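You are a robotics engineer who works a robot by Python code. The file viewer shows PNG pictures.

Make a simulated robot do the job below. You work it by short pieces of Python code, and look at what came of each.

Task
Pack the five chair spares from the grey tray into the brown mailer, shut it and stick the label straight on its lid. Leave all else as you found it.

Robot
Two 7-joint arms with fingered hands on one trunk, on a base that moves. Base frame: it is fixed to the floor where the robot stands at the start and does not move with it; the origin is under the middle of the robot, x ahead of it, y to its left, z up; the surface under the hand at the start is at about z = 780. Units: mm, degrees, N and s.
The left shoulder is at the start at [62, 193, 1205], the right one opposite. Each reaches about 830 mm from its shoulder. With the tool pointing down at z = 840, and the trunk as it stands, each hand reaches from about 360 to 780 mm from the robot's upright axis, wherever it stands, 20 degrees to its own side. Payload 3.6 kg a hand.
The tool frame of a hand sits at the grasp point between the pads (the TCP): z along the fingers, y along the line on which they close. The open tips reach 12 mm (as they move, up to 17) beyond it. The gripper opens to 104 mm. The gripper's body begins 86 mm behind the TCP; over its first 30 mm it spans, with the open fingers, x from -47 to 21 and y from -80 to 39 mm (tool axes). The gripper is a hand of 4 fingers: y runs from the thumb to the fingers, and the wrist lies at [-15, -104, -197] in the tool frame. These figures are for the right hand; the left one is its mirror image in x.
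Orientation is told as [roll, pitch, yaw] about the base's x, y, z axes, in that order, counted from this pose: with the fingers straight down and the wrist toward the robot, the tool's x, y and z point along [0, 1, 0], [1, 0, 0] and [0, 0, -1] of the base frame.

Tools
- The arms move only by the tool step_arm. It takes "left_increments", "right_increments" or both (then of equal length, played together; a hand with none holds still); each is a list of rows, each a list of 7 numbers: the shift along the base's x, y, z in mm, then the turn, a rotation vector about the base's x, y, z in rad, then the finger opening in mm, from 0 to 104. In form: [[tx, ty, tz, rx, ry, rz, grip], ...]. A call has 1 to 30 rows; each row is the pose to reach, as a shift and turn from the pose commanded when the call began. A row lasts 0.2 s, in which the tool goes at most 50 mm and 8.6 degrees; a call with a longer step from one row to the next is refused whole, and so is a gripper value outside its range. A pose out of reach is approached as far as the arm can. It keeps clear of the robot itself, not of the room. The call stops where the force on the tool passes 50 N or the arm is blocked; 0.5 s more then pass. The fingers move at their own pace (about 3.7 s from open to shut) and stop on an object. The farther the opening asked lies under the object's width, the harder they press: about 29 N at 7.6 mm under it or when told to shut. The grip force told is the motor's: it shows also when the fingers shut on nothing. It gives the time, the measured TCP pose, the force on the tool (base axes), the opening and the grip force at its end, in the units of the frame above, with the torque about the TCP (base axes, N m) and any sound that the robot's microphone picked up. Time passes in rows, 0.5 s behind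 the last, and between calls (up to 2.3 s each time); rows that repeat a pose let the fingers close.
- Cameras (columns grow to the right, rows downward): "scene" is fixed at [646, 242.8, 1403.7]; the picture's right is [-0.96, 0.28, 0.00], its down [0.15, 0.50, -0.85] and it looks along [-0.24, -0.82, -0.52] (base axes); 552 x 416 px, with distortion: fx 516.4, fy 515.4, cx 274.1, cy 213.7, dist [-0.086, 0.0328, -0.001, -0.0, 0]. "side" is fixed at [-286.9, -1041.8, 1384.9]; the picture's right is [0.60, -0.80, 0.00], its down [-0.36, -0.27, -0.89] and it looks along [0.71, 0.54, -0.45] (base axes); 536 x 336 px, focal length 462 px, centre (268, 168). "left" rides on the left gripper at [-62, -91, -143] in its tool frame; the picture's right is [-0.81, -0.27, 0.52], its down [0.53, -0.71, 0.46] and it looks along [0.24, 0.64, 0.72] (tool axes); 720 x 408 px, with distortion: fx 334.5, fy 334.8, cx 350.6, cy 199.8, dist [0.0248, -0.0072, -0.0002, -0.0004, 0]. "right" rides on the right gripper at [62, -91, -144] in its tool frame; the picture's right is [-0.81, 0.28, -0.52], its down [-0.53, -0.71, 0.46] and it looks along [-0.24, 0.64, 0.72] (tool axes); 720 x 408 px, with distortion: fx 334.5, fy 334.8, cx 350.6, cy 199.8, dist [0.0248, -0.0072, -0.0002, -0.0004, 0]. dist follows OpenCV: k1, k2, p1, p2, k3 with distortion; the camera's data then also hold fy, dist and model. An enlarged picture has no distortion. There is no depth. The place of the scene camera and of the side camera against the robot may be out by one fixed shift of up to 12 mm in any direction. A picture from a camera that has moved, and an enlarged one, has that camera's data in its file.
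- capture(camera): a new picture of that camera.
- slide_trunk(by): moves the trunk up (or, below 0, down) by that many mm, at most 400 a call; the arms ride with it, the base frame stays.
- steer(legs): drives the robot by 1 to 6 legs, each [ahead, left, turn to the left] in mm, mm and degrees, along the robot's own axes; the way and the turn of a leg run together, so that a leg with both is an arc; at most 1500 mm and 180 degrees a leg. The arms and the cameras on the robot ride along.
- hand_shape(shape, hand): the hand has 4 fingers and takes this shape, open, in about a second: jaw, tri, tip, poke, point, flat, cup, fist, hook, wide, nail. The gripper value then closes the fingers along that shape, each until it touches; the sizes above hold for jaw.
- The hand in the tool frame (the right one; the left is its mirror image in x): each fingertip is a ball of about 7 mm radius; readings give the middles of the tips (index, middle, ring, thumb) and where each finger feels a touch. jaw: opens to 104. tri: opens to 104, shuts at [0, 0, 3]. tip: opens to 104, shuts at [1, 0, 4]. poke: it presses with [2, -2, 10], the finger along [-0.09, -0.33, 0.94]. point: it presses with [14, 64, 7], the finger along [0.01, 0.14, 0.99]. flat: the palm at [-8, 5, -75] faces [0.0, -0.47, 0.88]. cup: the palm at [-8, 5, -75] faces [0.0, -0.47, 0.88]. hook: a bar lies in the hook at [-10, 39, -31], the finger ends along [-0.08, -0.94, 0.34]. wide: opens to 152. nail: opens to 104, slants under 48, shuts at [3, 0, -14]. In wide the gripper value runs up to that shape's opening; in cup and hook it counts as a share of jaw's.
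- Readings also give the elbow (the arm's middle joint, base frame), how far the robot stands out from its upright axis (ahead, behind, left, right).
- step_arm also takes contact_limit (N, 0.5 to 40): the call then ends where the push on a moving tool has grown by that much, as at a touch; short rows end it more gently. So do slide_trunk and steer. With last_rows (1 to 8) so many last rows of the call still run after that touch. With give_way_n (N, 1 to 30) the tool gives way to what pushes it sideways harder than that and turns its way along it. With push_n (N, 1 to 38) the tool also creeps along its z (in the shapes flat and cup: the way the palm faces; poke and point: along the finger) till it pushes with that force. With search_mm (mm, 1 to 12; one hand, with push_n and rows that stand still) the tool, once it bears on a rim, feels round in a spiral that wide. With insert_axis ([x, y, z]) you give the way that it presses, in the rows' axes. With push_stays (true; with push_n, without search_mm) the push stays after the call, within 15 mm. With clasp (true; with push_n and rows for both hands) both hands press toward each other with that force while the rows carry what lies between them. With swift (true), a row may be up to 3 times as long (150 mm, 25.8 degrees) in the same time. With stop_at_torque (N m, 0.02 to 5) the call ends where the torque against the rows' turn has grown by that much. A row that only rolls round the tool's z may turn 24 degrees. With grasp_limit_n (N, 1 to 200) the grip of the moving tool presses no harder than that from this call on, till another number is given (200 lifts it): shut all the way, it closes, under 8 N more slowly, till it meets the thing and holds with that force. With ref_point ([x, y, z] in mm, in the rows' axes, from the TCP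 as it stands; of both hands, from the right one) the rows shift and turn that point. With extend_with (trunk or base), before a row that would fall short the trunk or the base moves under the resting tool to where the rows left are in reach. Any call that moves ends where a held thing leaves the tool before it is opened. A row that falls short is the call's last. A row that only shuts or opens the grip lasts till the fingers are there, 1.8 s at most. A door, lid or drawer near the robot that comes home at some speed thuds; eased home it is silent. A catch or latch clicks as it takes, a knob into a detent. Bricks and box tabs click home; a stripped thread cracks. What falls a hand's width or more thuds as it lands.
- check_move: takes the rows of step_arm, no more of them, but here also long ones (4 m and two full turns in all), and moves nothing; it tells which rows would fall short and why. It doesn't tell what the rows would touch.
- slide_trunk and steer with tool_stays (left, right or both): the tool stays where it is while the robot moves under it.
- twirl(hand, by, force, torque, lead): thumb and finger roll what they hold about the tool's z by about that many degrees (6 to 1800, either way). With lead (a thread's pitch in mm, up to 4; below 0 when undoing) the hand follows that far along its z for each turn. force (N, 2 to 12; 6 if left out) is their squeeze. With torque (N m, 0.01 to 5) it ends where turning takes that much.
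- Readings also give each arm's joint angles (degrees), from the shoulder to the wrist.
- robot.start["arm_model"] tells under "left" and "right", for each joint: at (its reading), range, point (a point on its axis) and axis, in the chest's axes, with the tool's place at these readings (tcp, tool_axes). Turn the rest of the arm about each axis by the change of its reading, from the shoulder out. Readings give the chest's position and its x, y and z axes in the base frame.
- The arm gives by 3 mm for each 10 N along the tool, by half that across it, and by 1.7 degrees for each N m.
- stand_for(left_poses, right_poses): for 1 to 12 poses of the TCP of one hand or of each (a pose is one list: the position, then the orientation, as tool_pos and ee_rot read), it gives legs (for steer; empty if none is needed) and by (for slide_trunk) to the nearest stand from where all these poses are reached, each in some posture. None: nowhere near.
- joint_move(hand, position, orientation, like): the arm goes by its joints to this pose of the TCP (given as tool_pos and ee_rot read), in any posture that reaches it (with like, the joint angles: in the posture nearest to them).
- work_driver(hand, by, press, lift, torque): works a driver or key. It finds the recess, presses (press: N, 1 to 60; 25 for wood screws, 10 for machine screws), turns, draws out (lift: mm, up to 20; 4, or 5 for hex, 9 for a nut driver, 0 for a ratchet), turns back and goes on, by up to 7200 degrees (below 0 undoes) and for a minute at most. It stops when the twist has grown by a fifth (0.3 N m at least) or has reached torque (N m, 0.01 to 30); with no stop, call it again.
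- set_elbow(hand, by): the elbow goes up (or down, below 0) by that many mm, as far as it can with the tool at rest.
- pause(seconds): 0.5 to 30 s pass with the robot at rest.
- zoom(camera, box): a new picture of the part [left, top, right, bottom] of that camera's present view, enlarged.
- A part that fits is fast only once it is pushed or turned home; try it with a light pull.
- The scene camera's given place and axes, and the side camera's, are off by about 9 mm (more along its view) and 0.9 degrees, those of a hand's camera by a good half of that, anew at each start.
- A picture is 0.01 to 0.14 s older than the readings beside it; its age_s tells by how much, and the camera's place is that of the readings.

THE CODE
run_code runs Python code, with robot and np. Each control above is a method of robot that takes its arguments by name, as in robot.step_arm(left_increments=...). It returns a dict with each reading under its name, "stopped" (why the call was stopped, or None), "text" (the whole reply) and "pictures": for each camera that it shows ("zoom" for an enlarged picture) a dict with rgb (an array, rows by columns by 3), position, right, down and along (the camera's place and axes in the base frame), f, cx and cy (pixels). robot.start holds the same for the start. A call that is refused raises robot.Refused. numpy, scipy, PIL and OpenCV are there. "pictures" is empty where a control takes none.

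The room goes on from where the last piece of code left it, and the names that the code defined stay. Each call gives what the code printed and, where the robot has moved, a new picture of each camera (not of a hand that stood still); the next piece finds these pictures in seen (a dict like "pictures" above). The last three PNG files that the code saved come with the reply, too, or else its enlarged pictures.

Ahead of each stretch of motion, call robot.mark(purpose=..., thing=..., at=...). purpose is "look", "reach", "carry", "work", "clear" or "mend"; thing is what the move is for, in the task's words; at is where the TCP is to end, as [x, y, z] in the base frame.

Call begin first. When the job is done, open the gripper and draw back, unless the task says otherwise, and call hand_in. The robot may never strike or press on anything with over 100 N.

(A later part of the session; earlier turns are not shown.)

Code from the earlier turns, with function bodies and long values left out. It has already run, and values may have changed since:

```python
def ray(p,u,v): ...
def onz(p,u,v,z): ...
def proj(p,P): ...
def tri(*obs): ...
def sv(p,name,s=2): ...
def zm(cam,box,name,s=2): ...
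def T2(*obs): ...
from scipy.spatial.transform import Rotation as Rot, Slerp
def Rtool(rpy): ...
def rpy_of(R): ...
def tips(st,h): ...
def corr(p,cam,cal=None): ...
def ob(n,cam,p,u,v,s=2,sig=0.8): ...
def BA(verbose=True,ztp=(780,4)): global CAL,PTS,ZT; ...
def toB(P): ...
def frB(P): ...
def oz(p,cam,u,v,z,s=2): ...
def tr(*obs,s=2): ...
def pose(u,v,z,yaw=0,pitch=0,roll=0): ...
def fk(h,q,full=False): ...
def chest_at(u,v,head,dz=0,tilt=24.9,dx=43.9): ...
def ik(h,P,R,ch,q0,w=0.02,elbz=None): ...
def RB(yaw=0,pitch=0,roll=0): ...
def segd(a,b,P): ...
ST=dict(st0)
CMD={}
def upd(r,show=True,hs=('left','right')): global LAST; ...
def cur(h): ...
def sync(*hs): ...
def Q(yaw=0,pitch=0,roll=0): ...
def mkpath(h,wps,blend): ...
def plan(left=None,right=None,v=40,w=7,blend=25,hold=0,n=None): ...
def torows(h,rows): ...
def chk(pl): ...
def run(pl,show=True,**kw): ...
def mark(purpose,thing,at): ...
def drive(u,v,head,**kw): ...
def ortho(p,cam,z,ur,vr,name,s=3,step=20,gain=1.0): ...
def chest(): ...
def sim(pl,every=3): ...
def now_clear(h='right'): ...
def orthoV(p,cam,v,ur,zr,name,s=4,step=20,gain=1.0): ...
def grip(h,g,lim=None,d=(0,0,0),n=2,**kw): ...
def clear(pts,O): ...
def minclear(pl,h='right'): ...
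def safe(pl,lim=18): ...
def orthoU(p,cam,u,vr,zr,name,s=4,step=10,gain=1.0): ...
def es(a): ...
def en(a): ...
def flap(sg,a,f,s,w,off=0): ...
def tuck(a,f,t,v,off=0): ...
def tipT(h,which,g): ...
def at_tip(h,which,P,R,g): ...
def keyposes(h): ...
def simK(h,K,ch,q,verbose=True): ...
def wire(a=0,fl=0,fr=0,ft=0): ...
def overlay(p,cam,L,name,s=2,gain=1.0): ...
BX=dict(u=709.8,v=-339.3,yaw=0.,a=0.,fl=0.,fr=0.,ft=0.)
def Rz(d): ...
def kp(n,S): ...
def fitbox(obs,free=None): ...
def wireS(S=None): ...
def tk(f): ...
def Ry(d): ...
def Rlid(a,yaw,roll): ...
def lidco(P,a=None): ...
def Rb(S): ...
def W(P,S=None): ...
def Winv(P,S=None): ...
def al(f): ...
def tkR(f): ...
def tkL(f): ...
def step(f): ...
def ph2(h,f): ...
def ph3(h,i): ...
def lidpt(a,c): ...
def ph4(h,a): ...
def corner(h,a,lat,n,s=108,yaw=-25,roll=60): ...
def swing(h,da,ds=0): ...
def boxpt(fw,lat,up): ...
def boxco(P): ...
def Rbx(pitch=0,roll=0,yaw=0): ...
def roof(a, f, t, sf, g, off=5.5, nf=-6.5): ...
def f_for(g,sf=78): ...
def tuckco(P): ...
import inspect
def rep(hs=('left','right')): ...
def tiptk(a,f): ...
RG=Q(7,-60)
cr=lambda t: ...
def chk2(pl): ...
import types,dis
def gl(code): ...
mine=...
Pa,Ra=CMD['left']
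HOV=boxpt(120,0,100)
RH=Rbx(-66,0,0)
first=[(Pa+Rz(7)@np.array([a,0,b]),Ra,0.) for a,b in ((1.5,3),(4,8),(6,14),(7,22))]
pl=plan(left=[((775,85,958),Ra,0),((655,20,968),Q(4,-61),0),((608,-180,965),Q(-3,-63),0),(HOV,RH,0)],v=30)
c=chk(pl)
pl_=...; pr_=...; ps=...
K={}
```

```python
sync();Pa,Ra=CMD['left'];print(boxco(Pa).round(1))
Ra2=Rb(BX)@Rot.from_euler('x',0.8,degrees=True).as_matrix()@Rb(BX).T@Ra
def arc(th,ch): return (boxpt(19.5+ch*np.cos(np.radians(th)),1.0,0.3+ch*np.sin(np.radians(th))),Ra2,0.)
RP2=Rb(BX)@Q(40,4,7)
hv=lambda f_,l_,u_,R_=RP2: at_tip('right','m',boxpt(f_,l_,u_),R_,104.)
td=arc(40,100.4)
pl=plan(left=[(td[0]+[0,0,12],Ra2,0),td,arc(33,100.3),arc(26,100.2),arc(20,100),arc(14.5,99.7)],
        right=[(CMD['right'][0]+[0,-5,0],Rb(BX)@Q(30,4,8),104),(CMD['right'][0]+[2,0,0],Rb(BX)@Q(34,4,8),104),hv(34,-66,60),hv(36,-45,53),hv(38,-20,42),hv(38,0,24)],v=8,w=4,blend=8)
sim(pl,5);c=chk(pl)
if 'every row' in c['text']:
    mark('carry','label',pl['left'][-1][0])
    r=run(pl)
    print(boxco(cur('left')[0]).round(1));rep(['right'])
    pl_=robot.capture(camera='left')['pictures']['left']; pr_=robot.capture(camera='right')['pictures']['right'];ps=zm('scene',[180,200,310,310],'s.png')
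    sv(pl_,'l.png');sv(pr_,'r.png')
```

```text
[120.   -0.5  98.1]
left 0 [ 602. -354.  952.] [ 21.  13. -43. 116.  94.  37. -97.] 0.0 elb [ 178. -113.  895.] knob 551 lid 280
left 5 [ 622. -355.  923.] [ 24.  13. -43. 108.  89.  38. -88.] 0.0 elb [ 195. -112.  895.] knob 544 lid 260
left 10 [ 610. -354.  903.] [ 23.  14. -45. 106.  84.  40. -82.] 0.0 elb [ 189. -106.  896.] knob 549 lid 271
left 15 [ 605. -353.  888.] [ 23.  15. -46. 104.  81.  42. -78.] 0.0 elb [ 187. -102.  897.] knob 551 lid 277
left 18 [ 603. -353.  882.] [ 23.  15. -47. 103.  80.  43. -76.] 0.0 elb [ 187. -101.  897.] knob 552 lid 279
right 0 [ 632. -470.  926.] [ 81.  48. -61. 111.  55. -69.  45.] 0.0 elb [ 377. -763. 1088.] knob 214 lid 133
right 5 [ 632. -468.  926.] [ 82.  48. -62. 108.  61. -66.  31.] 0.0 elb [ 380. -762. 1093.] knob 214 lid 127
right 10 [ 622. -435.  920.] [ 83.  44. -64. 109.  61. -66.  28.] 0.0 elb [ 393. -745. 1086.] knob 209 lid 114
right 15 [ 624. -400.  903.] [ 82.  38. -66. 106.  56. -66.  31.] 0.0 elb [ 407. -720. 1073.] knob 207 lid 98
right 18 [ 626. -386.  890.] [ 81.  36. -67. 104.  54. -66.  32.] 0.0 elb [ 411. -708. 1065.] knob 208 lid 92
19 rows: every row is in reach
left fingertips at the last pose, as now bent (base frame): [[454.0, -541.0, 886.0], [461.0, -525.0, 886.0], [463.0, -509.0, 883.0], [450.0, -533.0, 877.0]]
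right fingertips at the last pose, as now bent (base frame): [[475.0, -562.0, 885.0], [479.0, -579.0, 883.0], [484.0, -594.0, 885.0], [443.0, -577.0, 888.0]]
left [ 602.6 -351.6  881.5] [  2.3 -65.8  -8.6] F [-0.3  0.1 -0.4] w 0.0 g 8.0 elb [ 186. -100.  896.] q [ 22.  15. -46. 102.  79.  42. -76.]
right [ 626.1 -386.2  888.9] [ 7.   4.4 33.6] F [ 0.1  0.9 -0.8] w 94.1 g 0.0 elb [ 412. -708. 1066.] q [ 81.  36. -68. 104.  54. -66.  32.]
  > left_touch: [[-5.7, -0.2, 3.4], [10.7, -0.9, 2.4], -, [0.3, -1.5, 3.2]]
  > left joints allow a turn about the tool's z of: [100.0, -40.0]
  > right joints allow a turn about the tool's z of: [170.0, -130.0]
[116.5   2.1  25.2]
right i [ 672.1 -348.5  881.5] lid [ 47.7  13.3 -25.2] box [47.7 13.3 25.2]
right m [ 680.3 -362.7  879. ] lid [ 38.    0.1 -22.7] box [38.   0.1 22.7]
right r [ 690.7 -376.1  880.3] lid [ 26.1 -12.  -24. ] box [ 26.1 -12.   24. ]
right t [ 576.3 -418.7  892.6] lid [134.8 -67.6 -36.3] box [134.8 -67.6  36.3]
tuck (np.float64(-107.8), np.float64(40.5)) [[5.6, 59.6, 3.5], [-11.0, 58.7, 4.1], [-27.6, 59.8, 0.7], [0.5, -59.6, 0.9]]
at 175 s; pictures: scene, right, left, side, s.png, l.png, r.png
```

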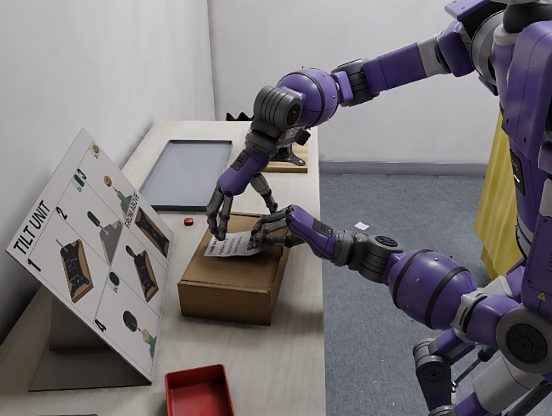

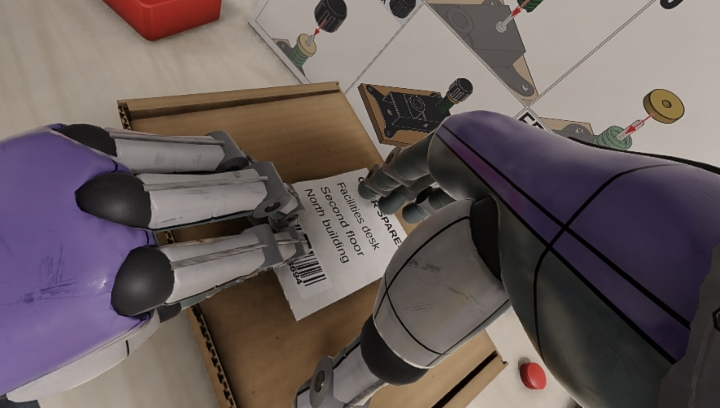

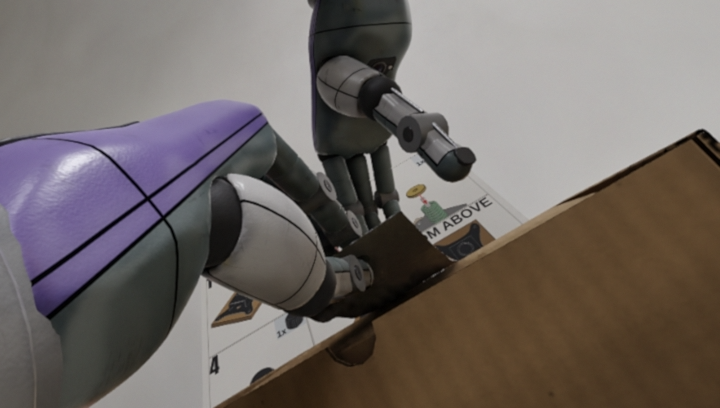

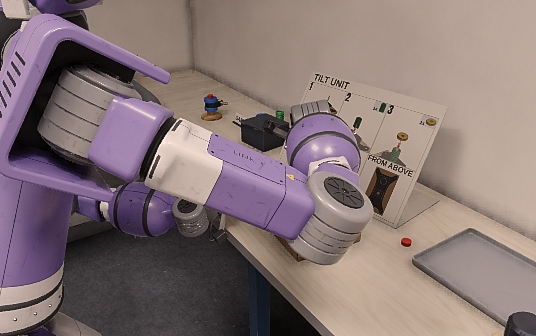

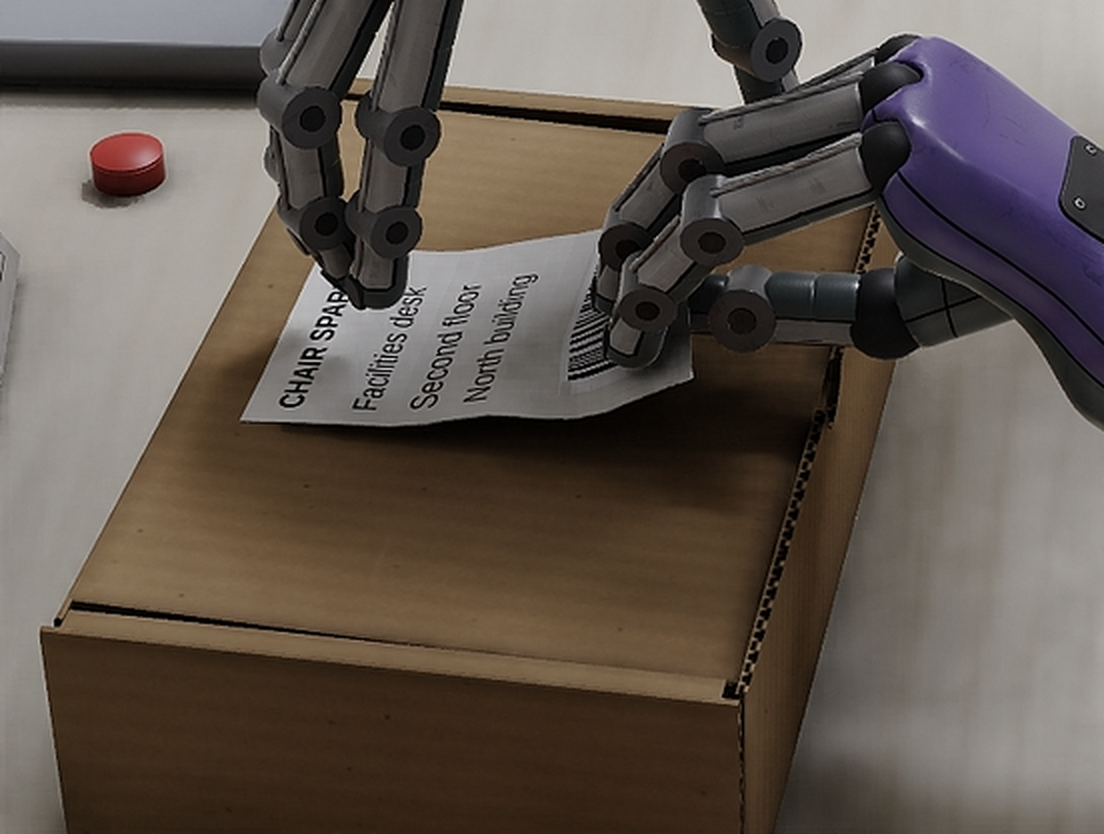

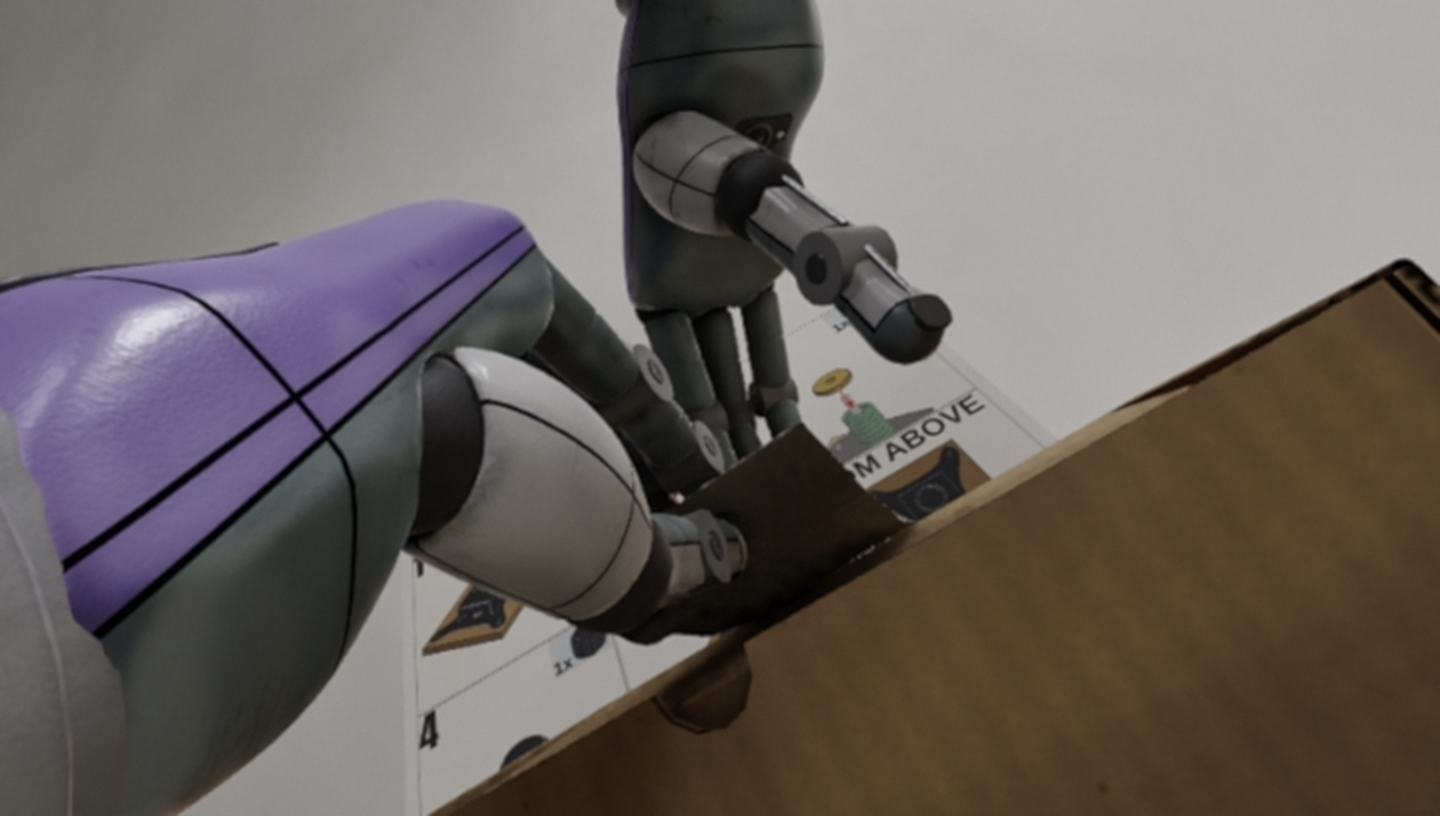

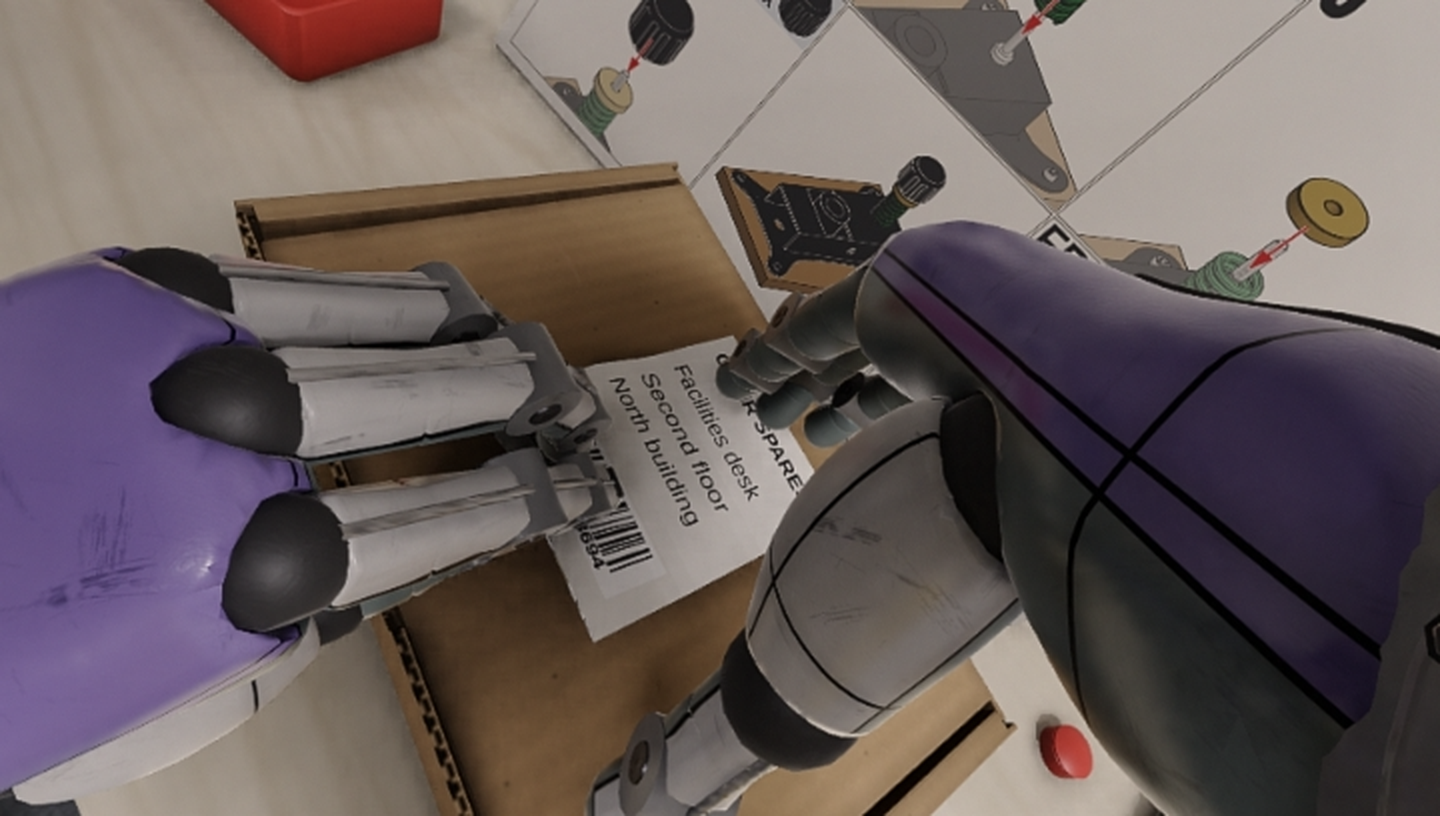

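```python
print('BL',[ (boxco(x).round(1),e_) for x,e_ in [tr((ps,'scene',240,421),(pr_,'right',731,336))]])
print('FR',[ (boxco(x).round(1),e_) for x,e_ in [tr((pl_,'left',803,423),(pr_,'right',594,641))]])
for u_,v_ in ((240,421),(316,265),(68,602),(277,205)): print('scene',boxco(oz(ps,'scene',u_,v_,856)).round(1))
for u_,v_ in ((731,336),(812,470),(683,181),(996,700)): print('right',boxco(oz(pr_,'right',u_,v_,856)).round(1))
```

```text
BL [(array([19.9, 39.9, -0.3]), [0.7, 0.7])]
FR [(array([127.1, -36.8,  33.1]), [0.1, 0.1])]
scene [19.2 39.2 -0.3]
scene [ 18.9 -30.8  -0.3]
scene [  0.6 113.9  -0.3]
scene [  0.8 -57.2  -0.3]
right [20.9 39.9 -0.3]
right [ 19.6 -18.9  -0.3]
right [  1.  114.5  -0.3]
right [   1.  -113.9   -0.3]
at 175 s; pictures: none, as the robot has not moved
```

```python
sync();Pr,Rr=CMD['right']
mark('work','label (press it on)',Pr+[0,0,-18])
r=run({'right':[(Pr+[0,0,-d],Rr,104.) for d in (3,7.5,11.5,14,15.5,16.8,18,19.2,20.4)]},contact_limit=6)
rep(['right'])
if toB(ST['right_ft_force'])[2]>2.5:
    Pa,Ra=CMD['left'];fw=Rb(BX)@np.array([-1.,0,0])
    seq=[(0,1.5),(0,4),(2,6.5),(8,7),(17,7),(27,7),(35,8),(39,9)]
    mark('clear','label',Pa+39*fw+[0,0,9])
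    r=run({'left':[(Pa+a_*fw+[0,0,b_],Ra,16.) for a_,b_ in seq]})
pl_=robot.capture(camera='left')['pictures']['left']; pr_=robot.capture(camera='right')['pictures']['right'];ps=zm('scene',[180,200,310,310],'s.png')
sv(pl_,'l.png');sv(pr_,'r.png')
```

```text
right [ 626.  -386.   874.6] [ 7.   3.7 33.6] F [-1.5 -0.1  3.6] w 94.7 g 0.0 elb [ 405. -708. 1059.] q [ 79.  36. -68. 103.  52. -63.  31.]
  > left_touch: [[-5.7, 0.3, 4.1], [10.6, -0.1, 4.7], -, [-0.2, -1.9, 3.2]]
  > right_touch: [-, [-14.3, 61.7, 12.7], -, -]
  > right joints allow a turn about the tool's z of: [170.0, -120.0]
  > stopped in row 9 (right hand): the force on the tool changed by as much as was asked; the commanded pose now lies on the row's line, as far along as the tool got
STOPPED stopped in row 9 (right hand): the force on the tool changed by as much as was asked; the commanded pose now lies on the row's line, as far along as the tool got
right i [ 672.1 -348.2  868. ] lid [ 47.8  13.5 -11.7] box [47.8 13.5 11.7]
right m [ 680.2 -362.5  865.4] lid [38.   0.3 -9.1] box [38.   0.3  9.1]
right r [ 690.6 -375.9  866.7] lid [ 26.2 -11.8 -10.4] box [ 26.2 -11.8  10.4]
right t [ 576.  -418.4  877.6] lid [135.1 -67.3 -21.3] box [135.1 -67.3  21.3]
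tuck (np.float64(-116.9), np.float64(27.6)) [[5.6, 59.6, 3.5], [-11.0, 58.7, 4.1], [-27.6, 59.8, 0.7], [0.5, -59.6, 0.9]]
left [ 563.6 -346.1  891.1] [  2.2 -65.7  -8.6] F [ 0.5 -0.7  0.5] w 16.7 g 0.1 elb [152. -91. 902.] q [ 16.  17. -47. 109.  77.  44. -78.]
  > left_touch: [-, -, -, [0.9, -9.8, 2.9]]
  > left joints allow a turn about the tool's z of: [100.0, -40.0]
at 180 s; pictures: scene, right, left, side, s.png, l.png, r.png
```

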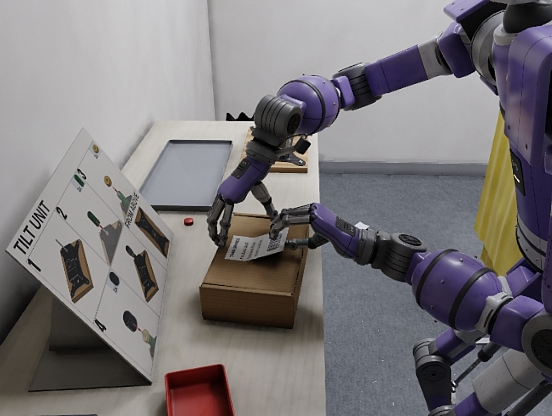

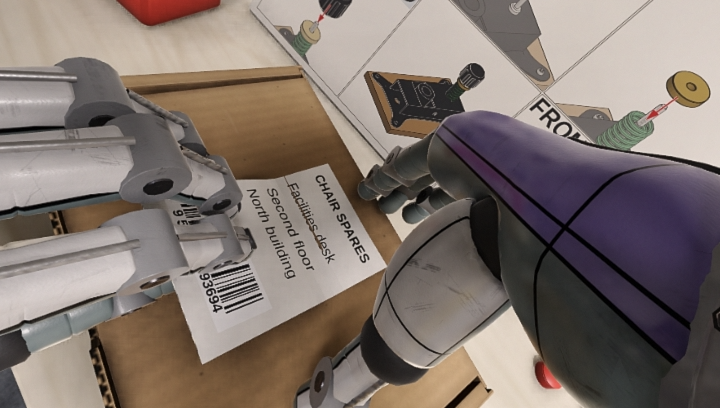

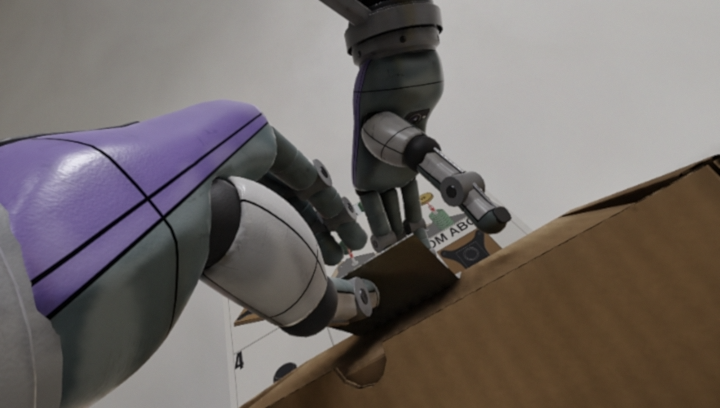

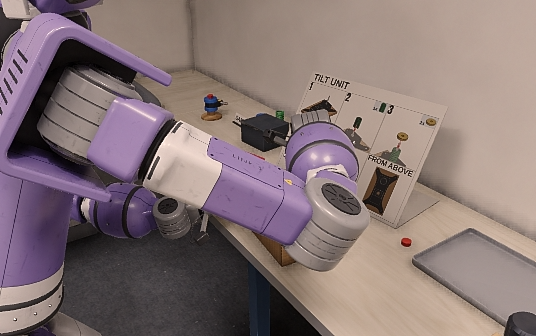

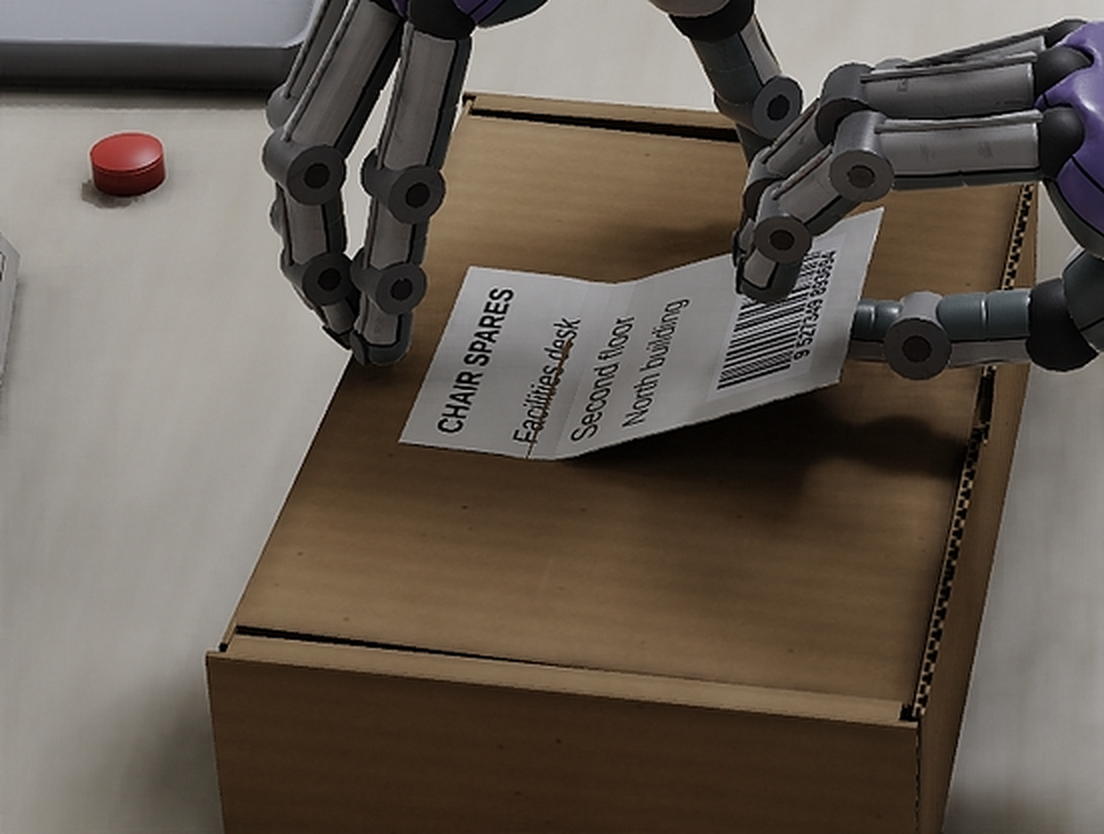

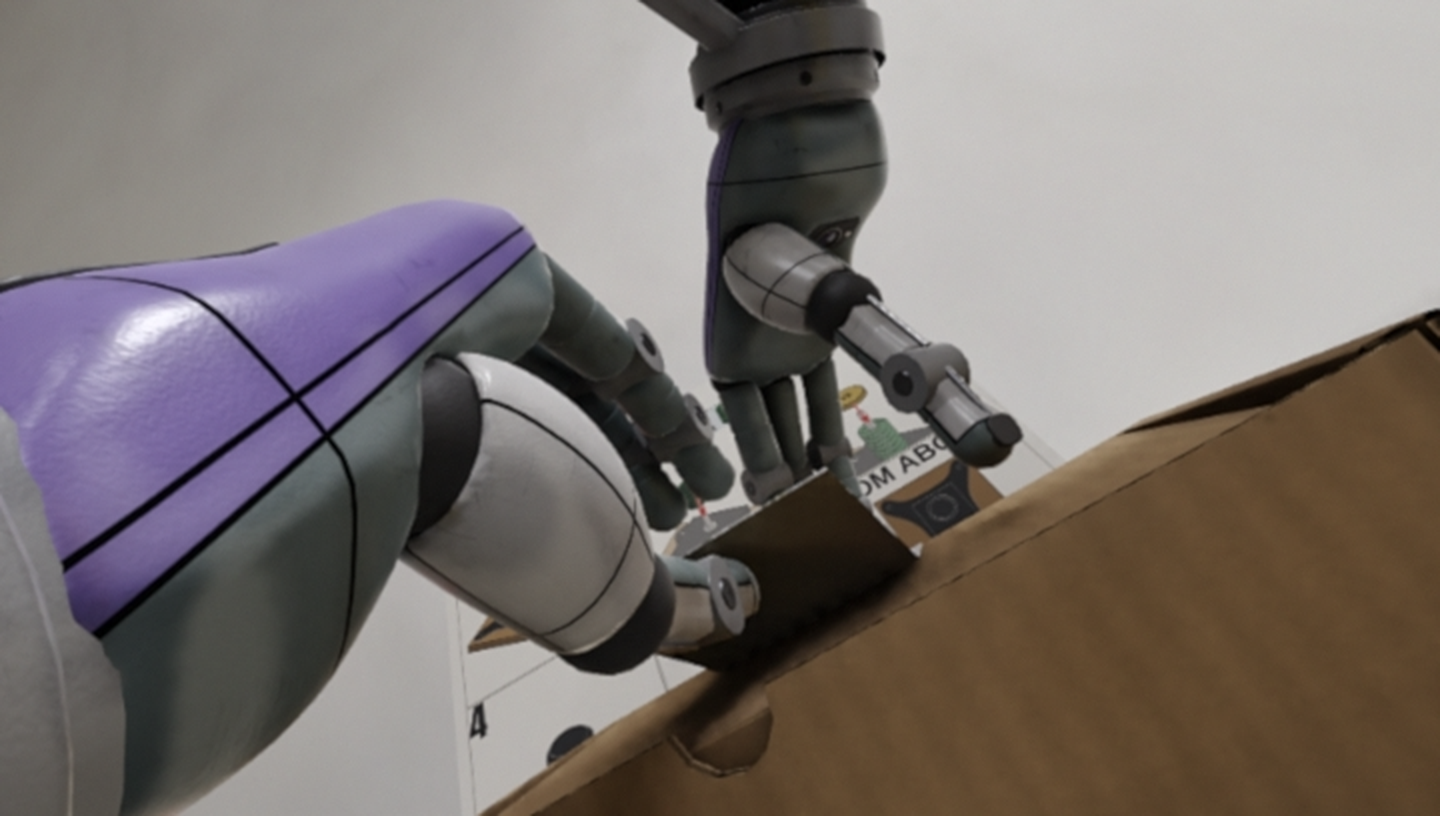

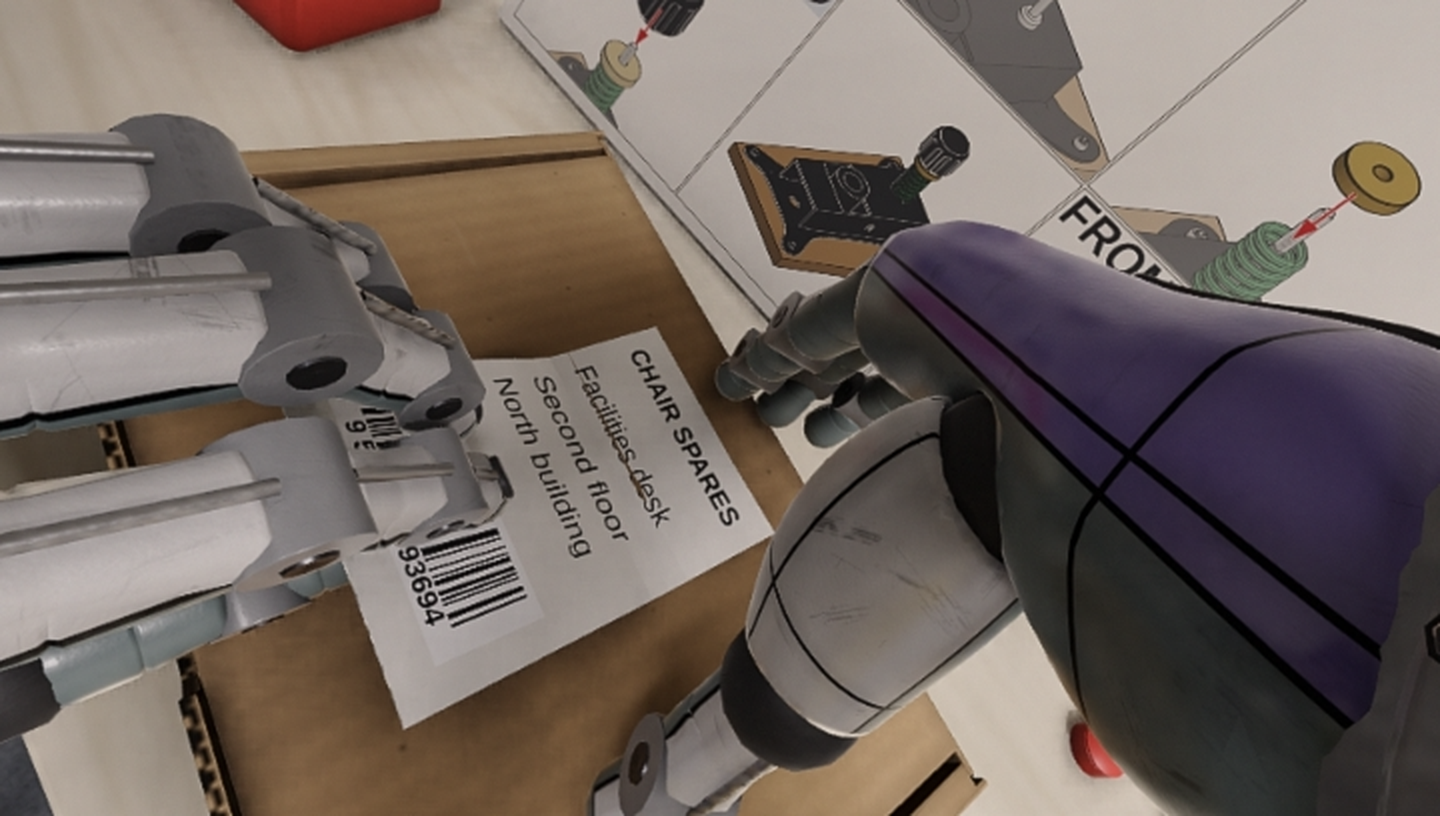

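```python
ps2=zm('scene',[170,180,350,345],'s.png');z3=zm('left',[290,230,470,360],'l.png',2)
print(ST['left_ft_force'],ST['right_ft_force'],ST['right_touch'])
```

```text
[0.2, -0.8, 0.5] [0.2, -0.6, -0.7] [None, [-14.3, 61.7, 12.7], None, None]
at 182 s; pictures: s.png, l.png
```

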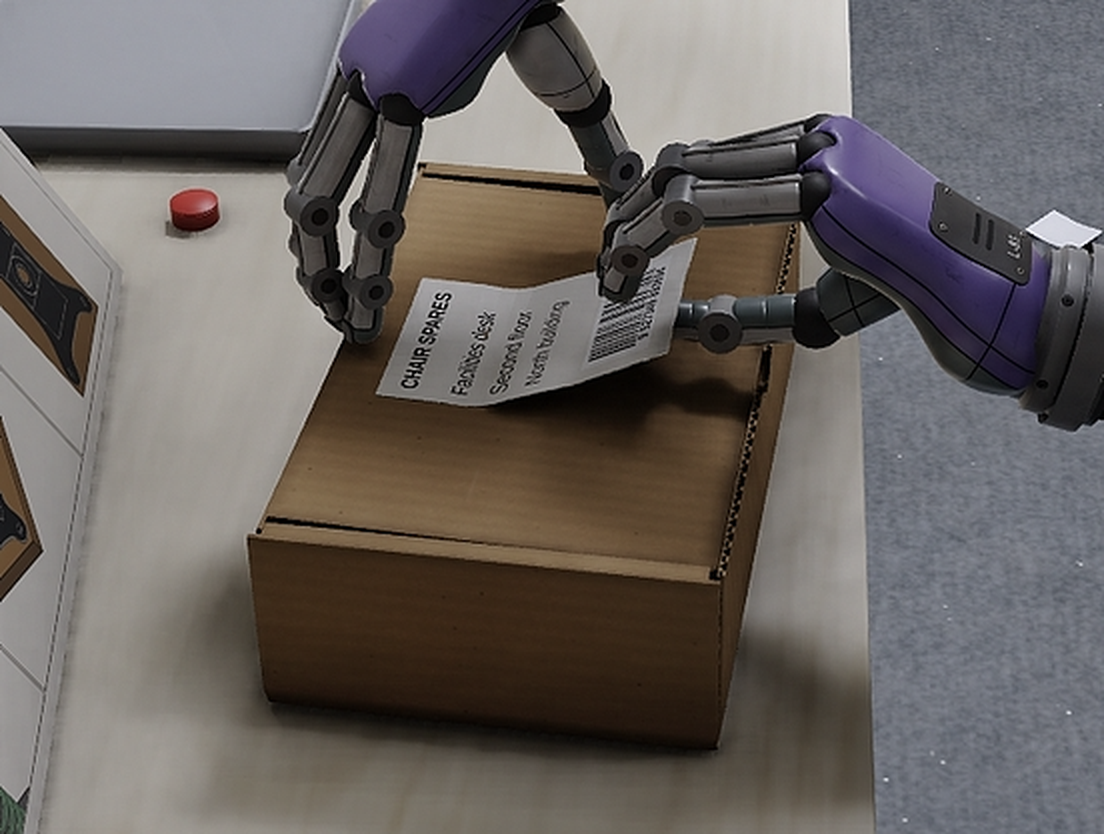

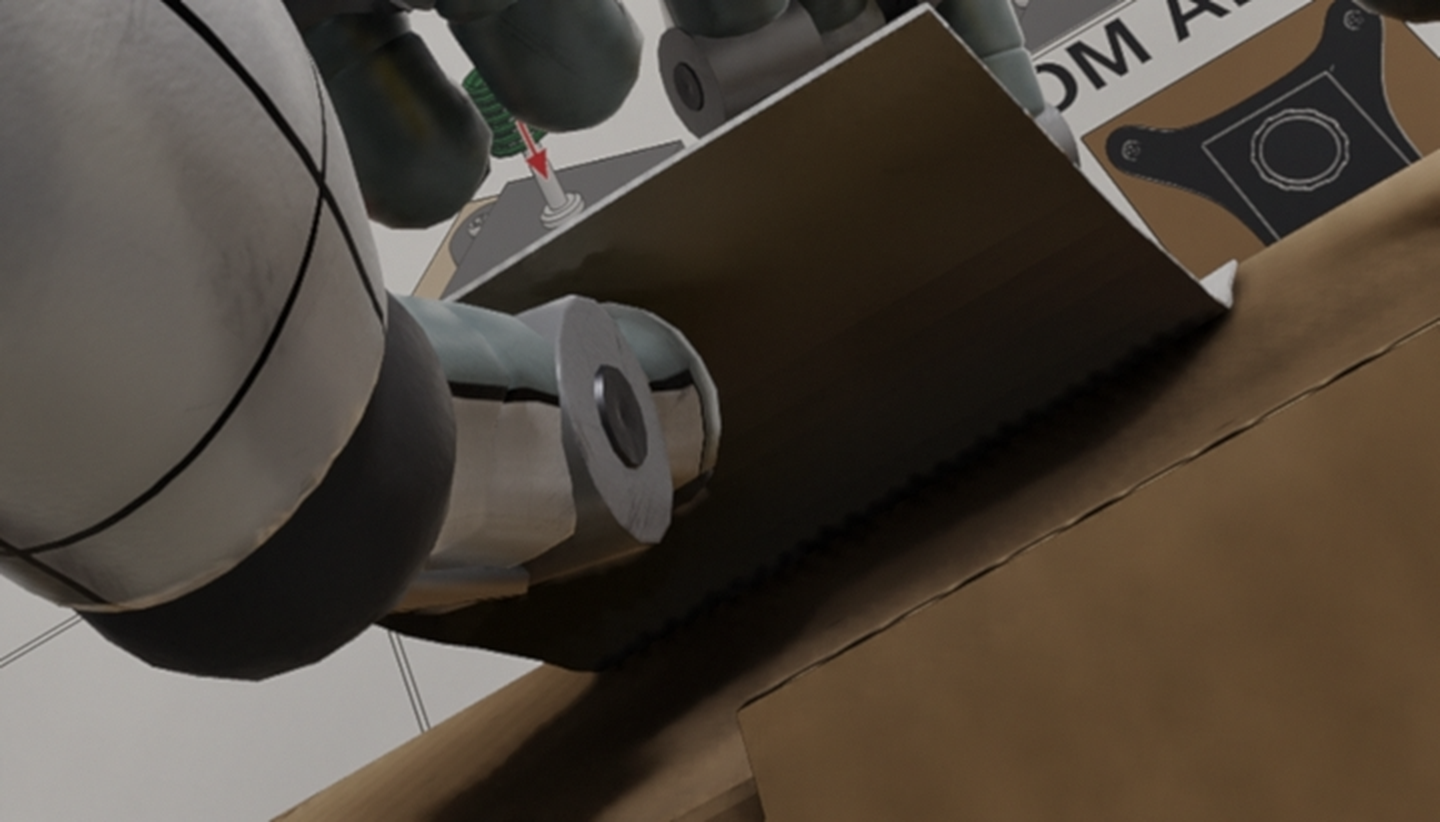

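```python
fitbox([(ps2,'scene',2,dict(BLT=(247,535),BRT=(419,163),BLB=(268,701),FLT=(722,583),FLB=(717,748)))],free=['u','v','yaw'])
rep()
sync('right');Pr,Rr=CMD['right']
RP3=Rb(BX)@Q(40,4,5.5)
pl=plan(right=[(Pr+[-3,0,8],Rr,104),hv(36,0,18,RP3),hv(42,0,11,RP3)],v=12,blend=6)
c=chk(pl)
if 'every row' in c['text']:
    mark('mend','label (hold it and the mailer down)',pl['right'][-1][0])
    r=run(pl)
    p_,R_=CMD['right']
    r=run({'right':[(p_,R_,104.)]*4},push_n=15,push_stays=True)
    rep(['right'])
    ps=zm('scene',[180,200,310,310],'s.png')
```

```text
{'u': 679.8, 'v': -360.3, 'yaw': -6.1, 'a': 90, 'fl': 95.5, 'fr': 97.5, 'ft': 90, 'z': 0.0, 'rx': 0.0, 'ry': 0.0}
{'scene:BLT': 1.0, 'scene:BRT': 0.4, 'scene:BLB': 0.8, 'scene:FLT': 0.5, 'scene:FLB': 0.5}
left i [ 571.8 -353.4  901.6] lid [108.2  -4.7 -45.3] box [108.2  -4.7  45.3]
left m [ 574.8 -336.2  902.5] lid [107.   12.8 -46.2] box [107.   12.8  46.2]
left r [ 572.8 -318.9  905.9] lid [110.8  29.7 -49.6] box [110.8  29.7  49.6]
left t [ 559.8 -345.1  874. ] lid [120.9   2.3 -17.7] box [120.9   2.3  17.7]
right i [ 670.5 -348.1  864.7] lid [10.6 11.2 -8.4] box [10.6 11.2  8.4]
right m [ 679.6 -362.5  862.4] lid [-0.  -2.2 -6.1] box [-0.  -2.2  6.1]
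right r [ 689.1 -375.7  863.3] lid [-10.9 -14.3  -7. ] box [-10.9 -14.3   7. ]
right t [ 574.7 -418.5  875.1] lid [ 98.2 -69.1 -18.8] box [ 98.2 -69.1  18.8]
tuck (np.float64(-154.3), np.float64(58.4)) [[5.6, 59.6, 3.5], [-11.6, 59.3, 3.7], [-27.6, 59.8, 0.7], [0.5, -59.6, 0.9]]
6 rows: every row is in reach
right fingertips at the last pose, as now bent (base frame): [[480.0, -532.0, 870.0], [484.0, -549.0, 869.0], [489.0, -565.0, 870.0], [367.0, -567.0, 880.0]]
right [ 585.3 -379.8  876.4] [ 5.5  3.9 33.4] F [-1.   0.3 -0.3] w 93.9 g 0.0 elb [ 395. -715. 1052.] q [ 77.  37. -69. 113.  46. -68.  39.]
  > left_touch: [-, -, -, [0.1, -10.0, 3.6]]
  > right joints allow a turn about the tool's z of: [140.0, -190.0]
right [ 586.  -379.   870.4] [ 5.   2.  33.4] F [-3.5 -2.7 15.1] w 93.8 g 0.0 elb [ 389. -716. 1046.] q [ 75.  38. -69. 113.  43. -66.  39.]
  > left_mean force: [0.23, 0.35, 0.09]
  > left_touch: [-, -, -, [0.0, -9.5, 2.7]]
  > right_mean force: [-1.59, -1.36, 9.18]
  > right_still pressing with: 15
  > right_touch: [-, [-14.9, 58.9, 11.4], -, -]
  > right joints allow a turn about the tool's z of: [140.0, -190.0]
right i [ 632.5 -341.4  865.3] lid [49.1 13.8 -9. ] box [49.1 13.8  9. ]
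right m [ 639.  -356.6  863.4] lid [40.9 -0.6 -7.1] box [40.9 -0.6  7.1]
right r [ 651.  -369.1  865.2] lid [ 27.7 -11.8  -8.9] box [ 27.7 -11.8   8.9]
right t [ 535.9 -411.3  871.6] lid [137.6 -66.1 -15.3] box [137.6 -66.1  15.3]
tuck (np.float64(-118.3), np.float64(21.3)) [[5.6, 59.6, 3.5], [-10.8, 56.8, 4.1], [-27.6, 59.8, 0.7], [0.5, -59.6, 0.9]]
at 187 s; pictures: scene, right, side, s.png
```

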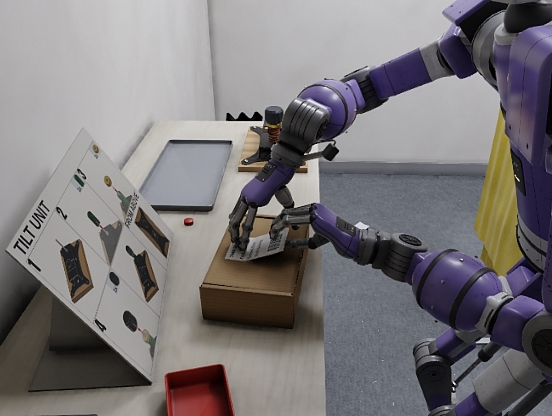

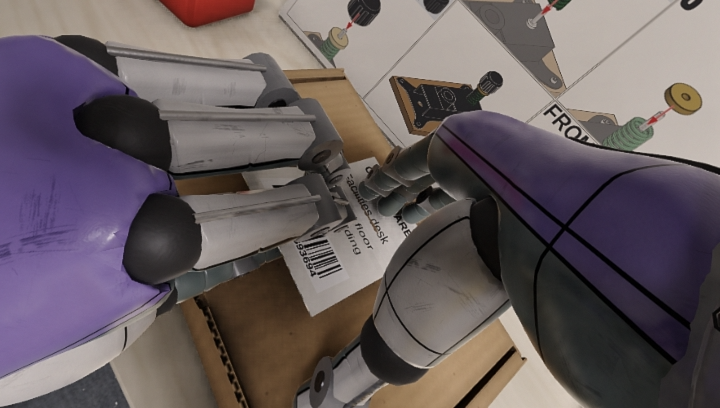

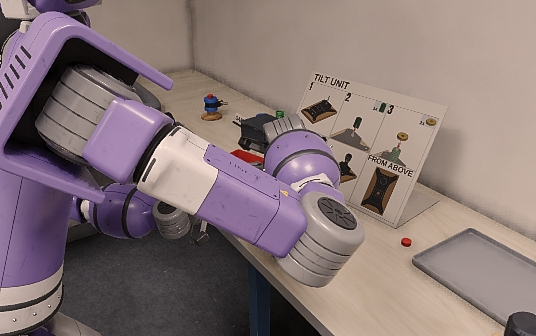

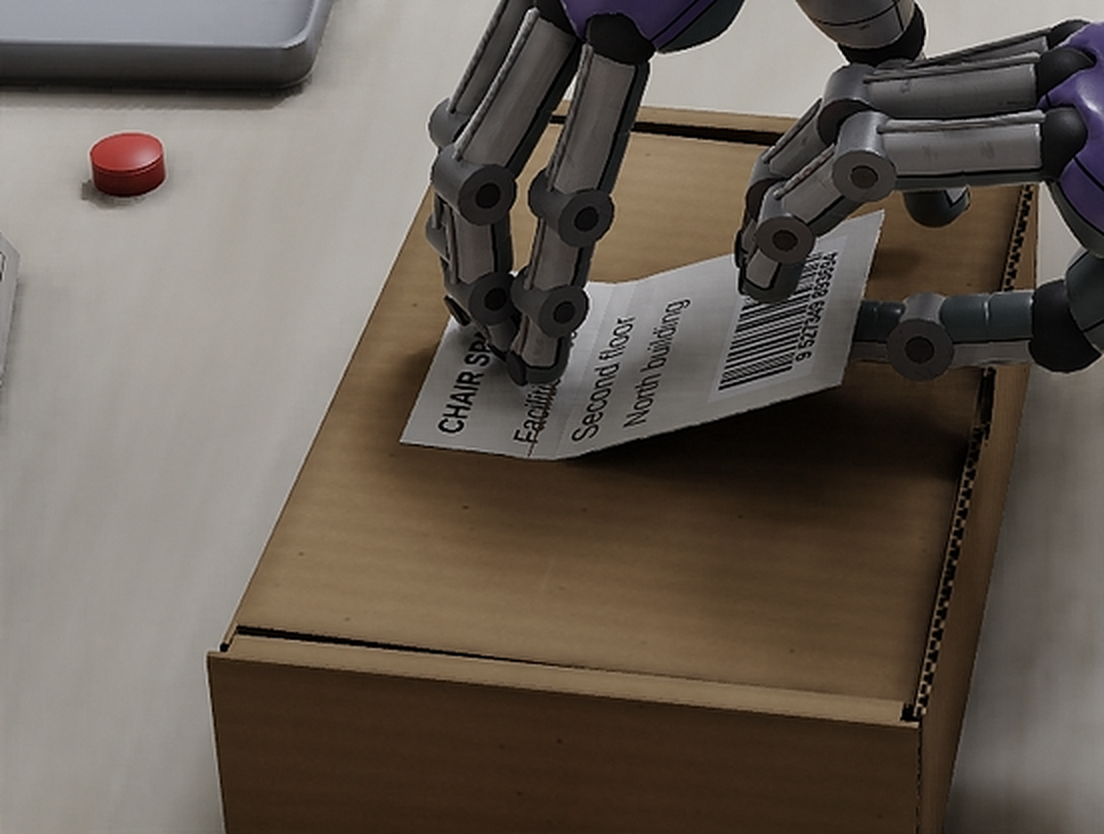

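```python
sync('left');Pa,Ra=CMD['left'];th0=toB(tips(ST,'left')[3]);fw=Rb(BX)@np.array([-1.,0,0])
def thp(d,dz,dp):
    Rr_=Rb(BX)@Ry(dp)@Rb(BX).T
    return (th0+d*fw+[0,0,dz]+Rr_@(Pa-th0),Rr_@Ra,16.)
pl={'left':[thp(d,-2.5*min(1,d/6),6*min(1,d/14)) for d in (1,2.5,4,5.5,7,9,11,14,17,20,23,25)]}
print(rpy_of(pl['left'][-1][1]).round(1));c=chk(pl)
if 'every row' in c['text']:
    mark('mend','label (free the thumb)',pl['left'][-1][0])
    r=run(pl,contact_limit=9)
    print(toB(ST['right_ft_force']).round(1));rep(['left'])
    ps=zm('scene',[180,200,310,310],'s.png');z3=zm('left',[290,230,470,360],'l.png',2)
```

```text
[  1.8 -59.7  -8.3]
12 rows: every row is in reach
left fingertips at the last pose, as now bent (base frame): [[402.0, -516.0, 898.0], [410.0, -500.0, 900.0], [415.0, -484.0, 903.0], [390.0, -503.0, 873.0]]
left [ 540.3 -345.2  889.8] [  1.8 -59.9  -8.2] F [0.3 0.5 0.4] w 16.8 g 0.1 elb [128. -92. 908.] q [ 11.  17. -46. 116.  86.  41. -89.]
  > right_still pressing with: 15
  > right_touch: [-, [-14.5, 63.7, 10.7], -, -]
  > left joints allow a turn about the tool's z of: [90.0, -30.0]
[ 2.   0.5 14.4]
left i [ 549.4 -352.7  899.3] lid [130.4  -6.4 -43. ] box [130.4  -6.4  43. ]
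left m [ 552.6 -335.4  900.1] lid [129.2  11.1 -43.8] box [129.2  11.1  43.8]
left r [ 551.  -318.2  903.9] lid [132.6  28.1 -47.6] box [132.6  28.1  47.6]
left t [ 534.9 -343.8  874.6] lid [145.8   0.9 -18.3] box [145.8   0.9  18.3]
tuck (np.float64(-120.5), np.float64(19.5)) [[5.6, 59.6, 3.5], [-11.0, 60.1, 4.0], [-27.6, 59.8, 0.7], [0.5, -59.6, 0.9]]
at 193 s; pictures: scene, left, side, s.png, l.png
```

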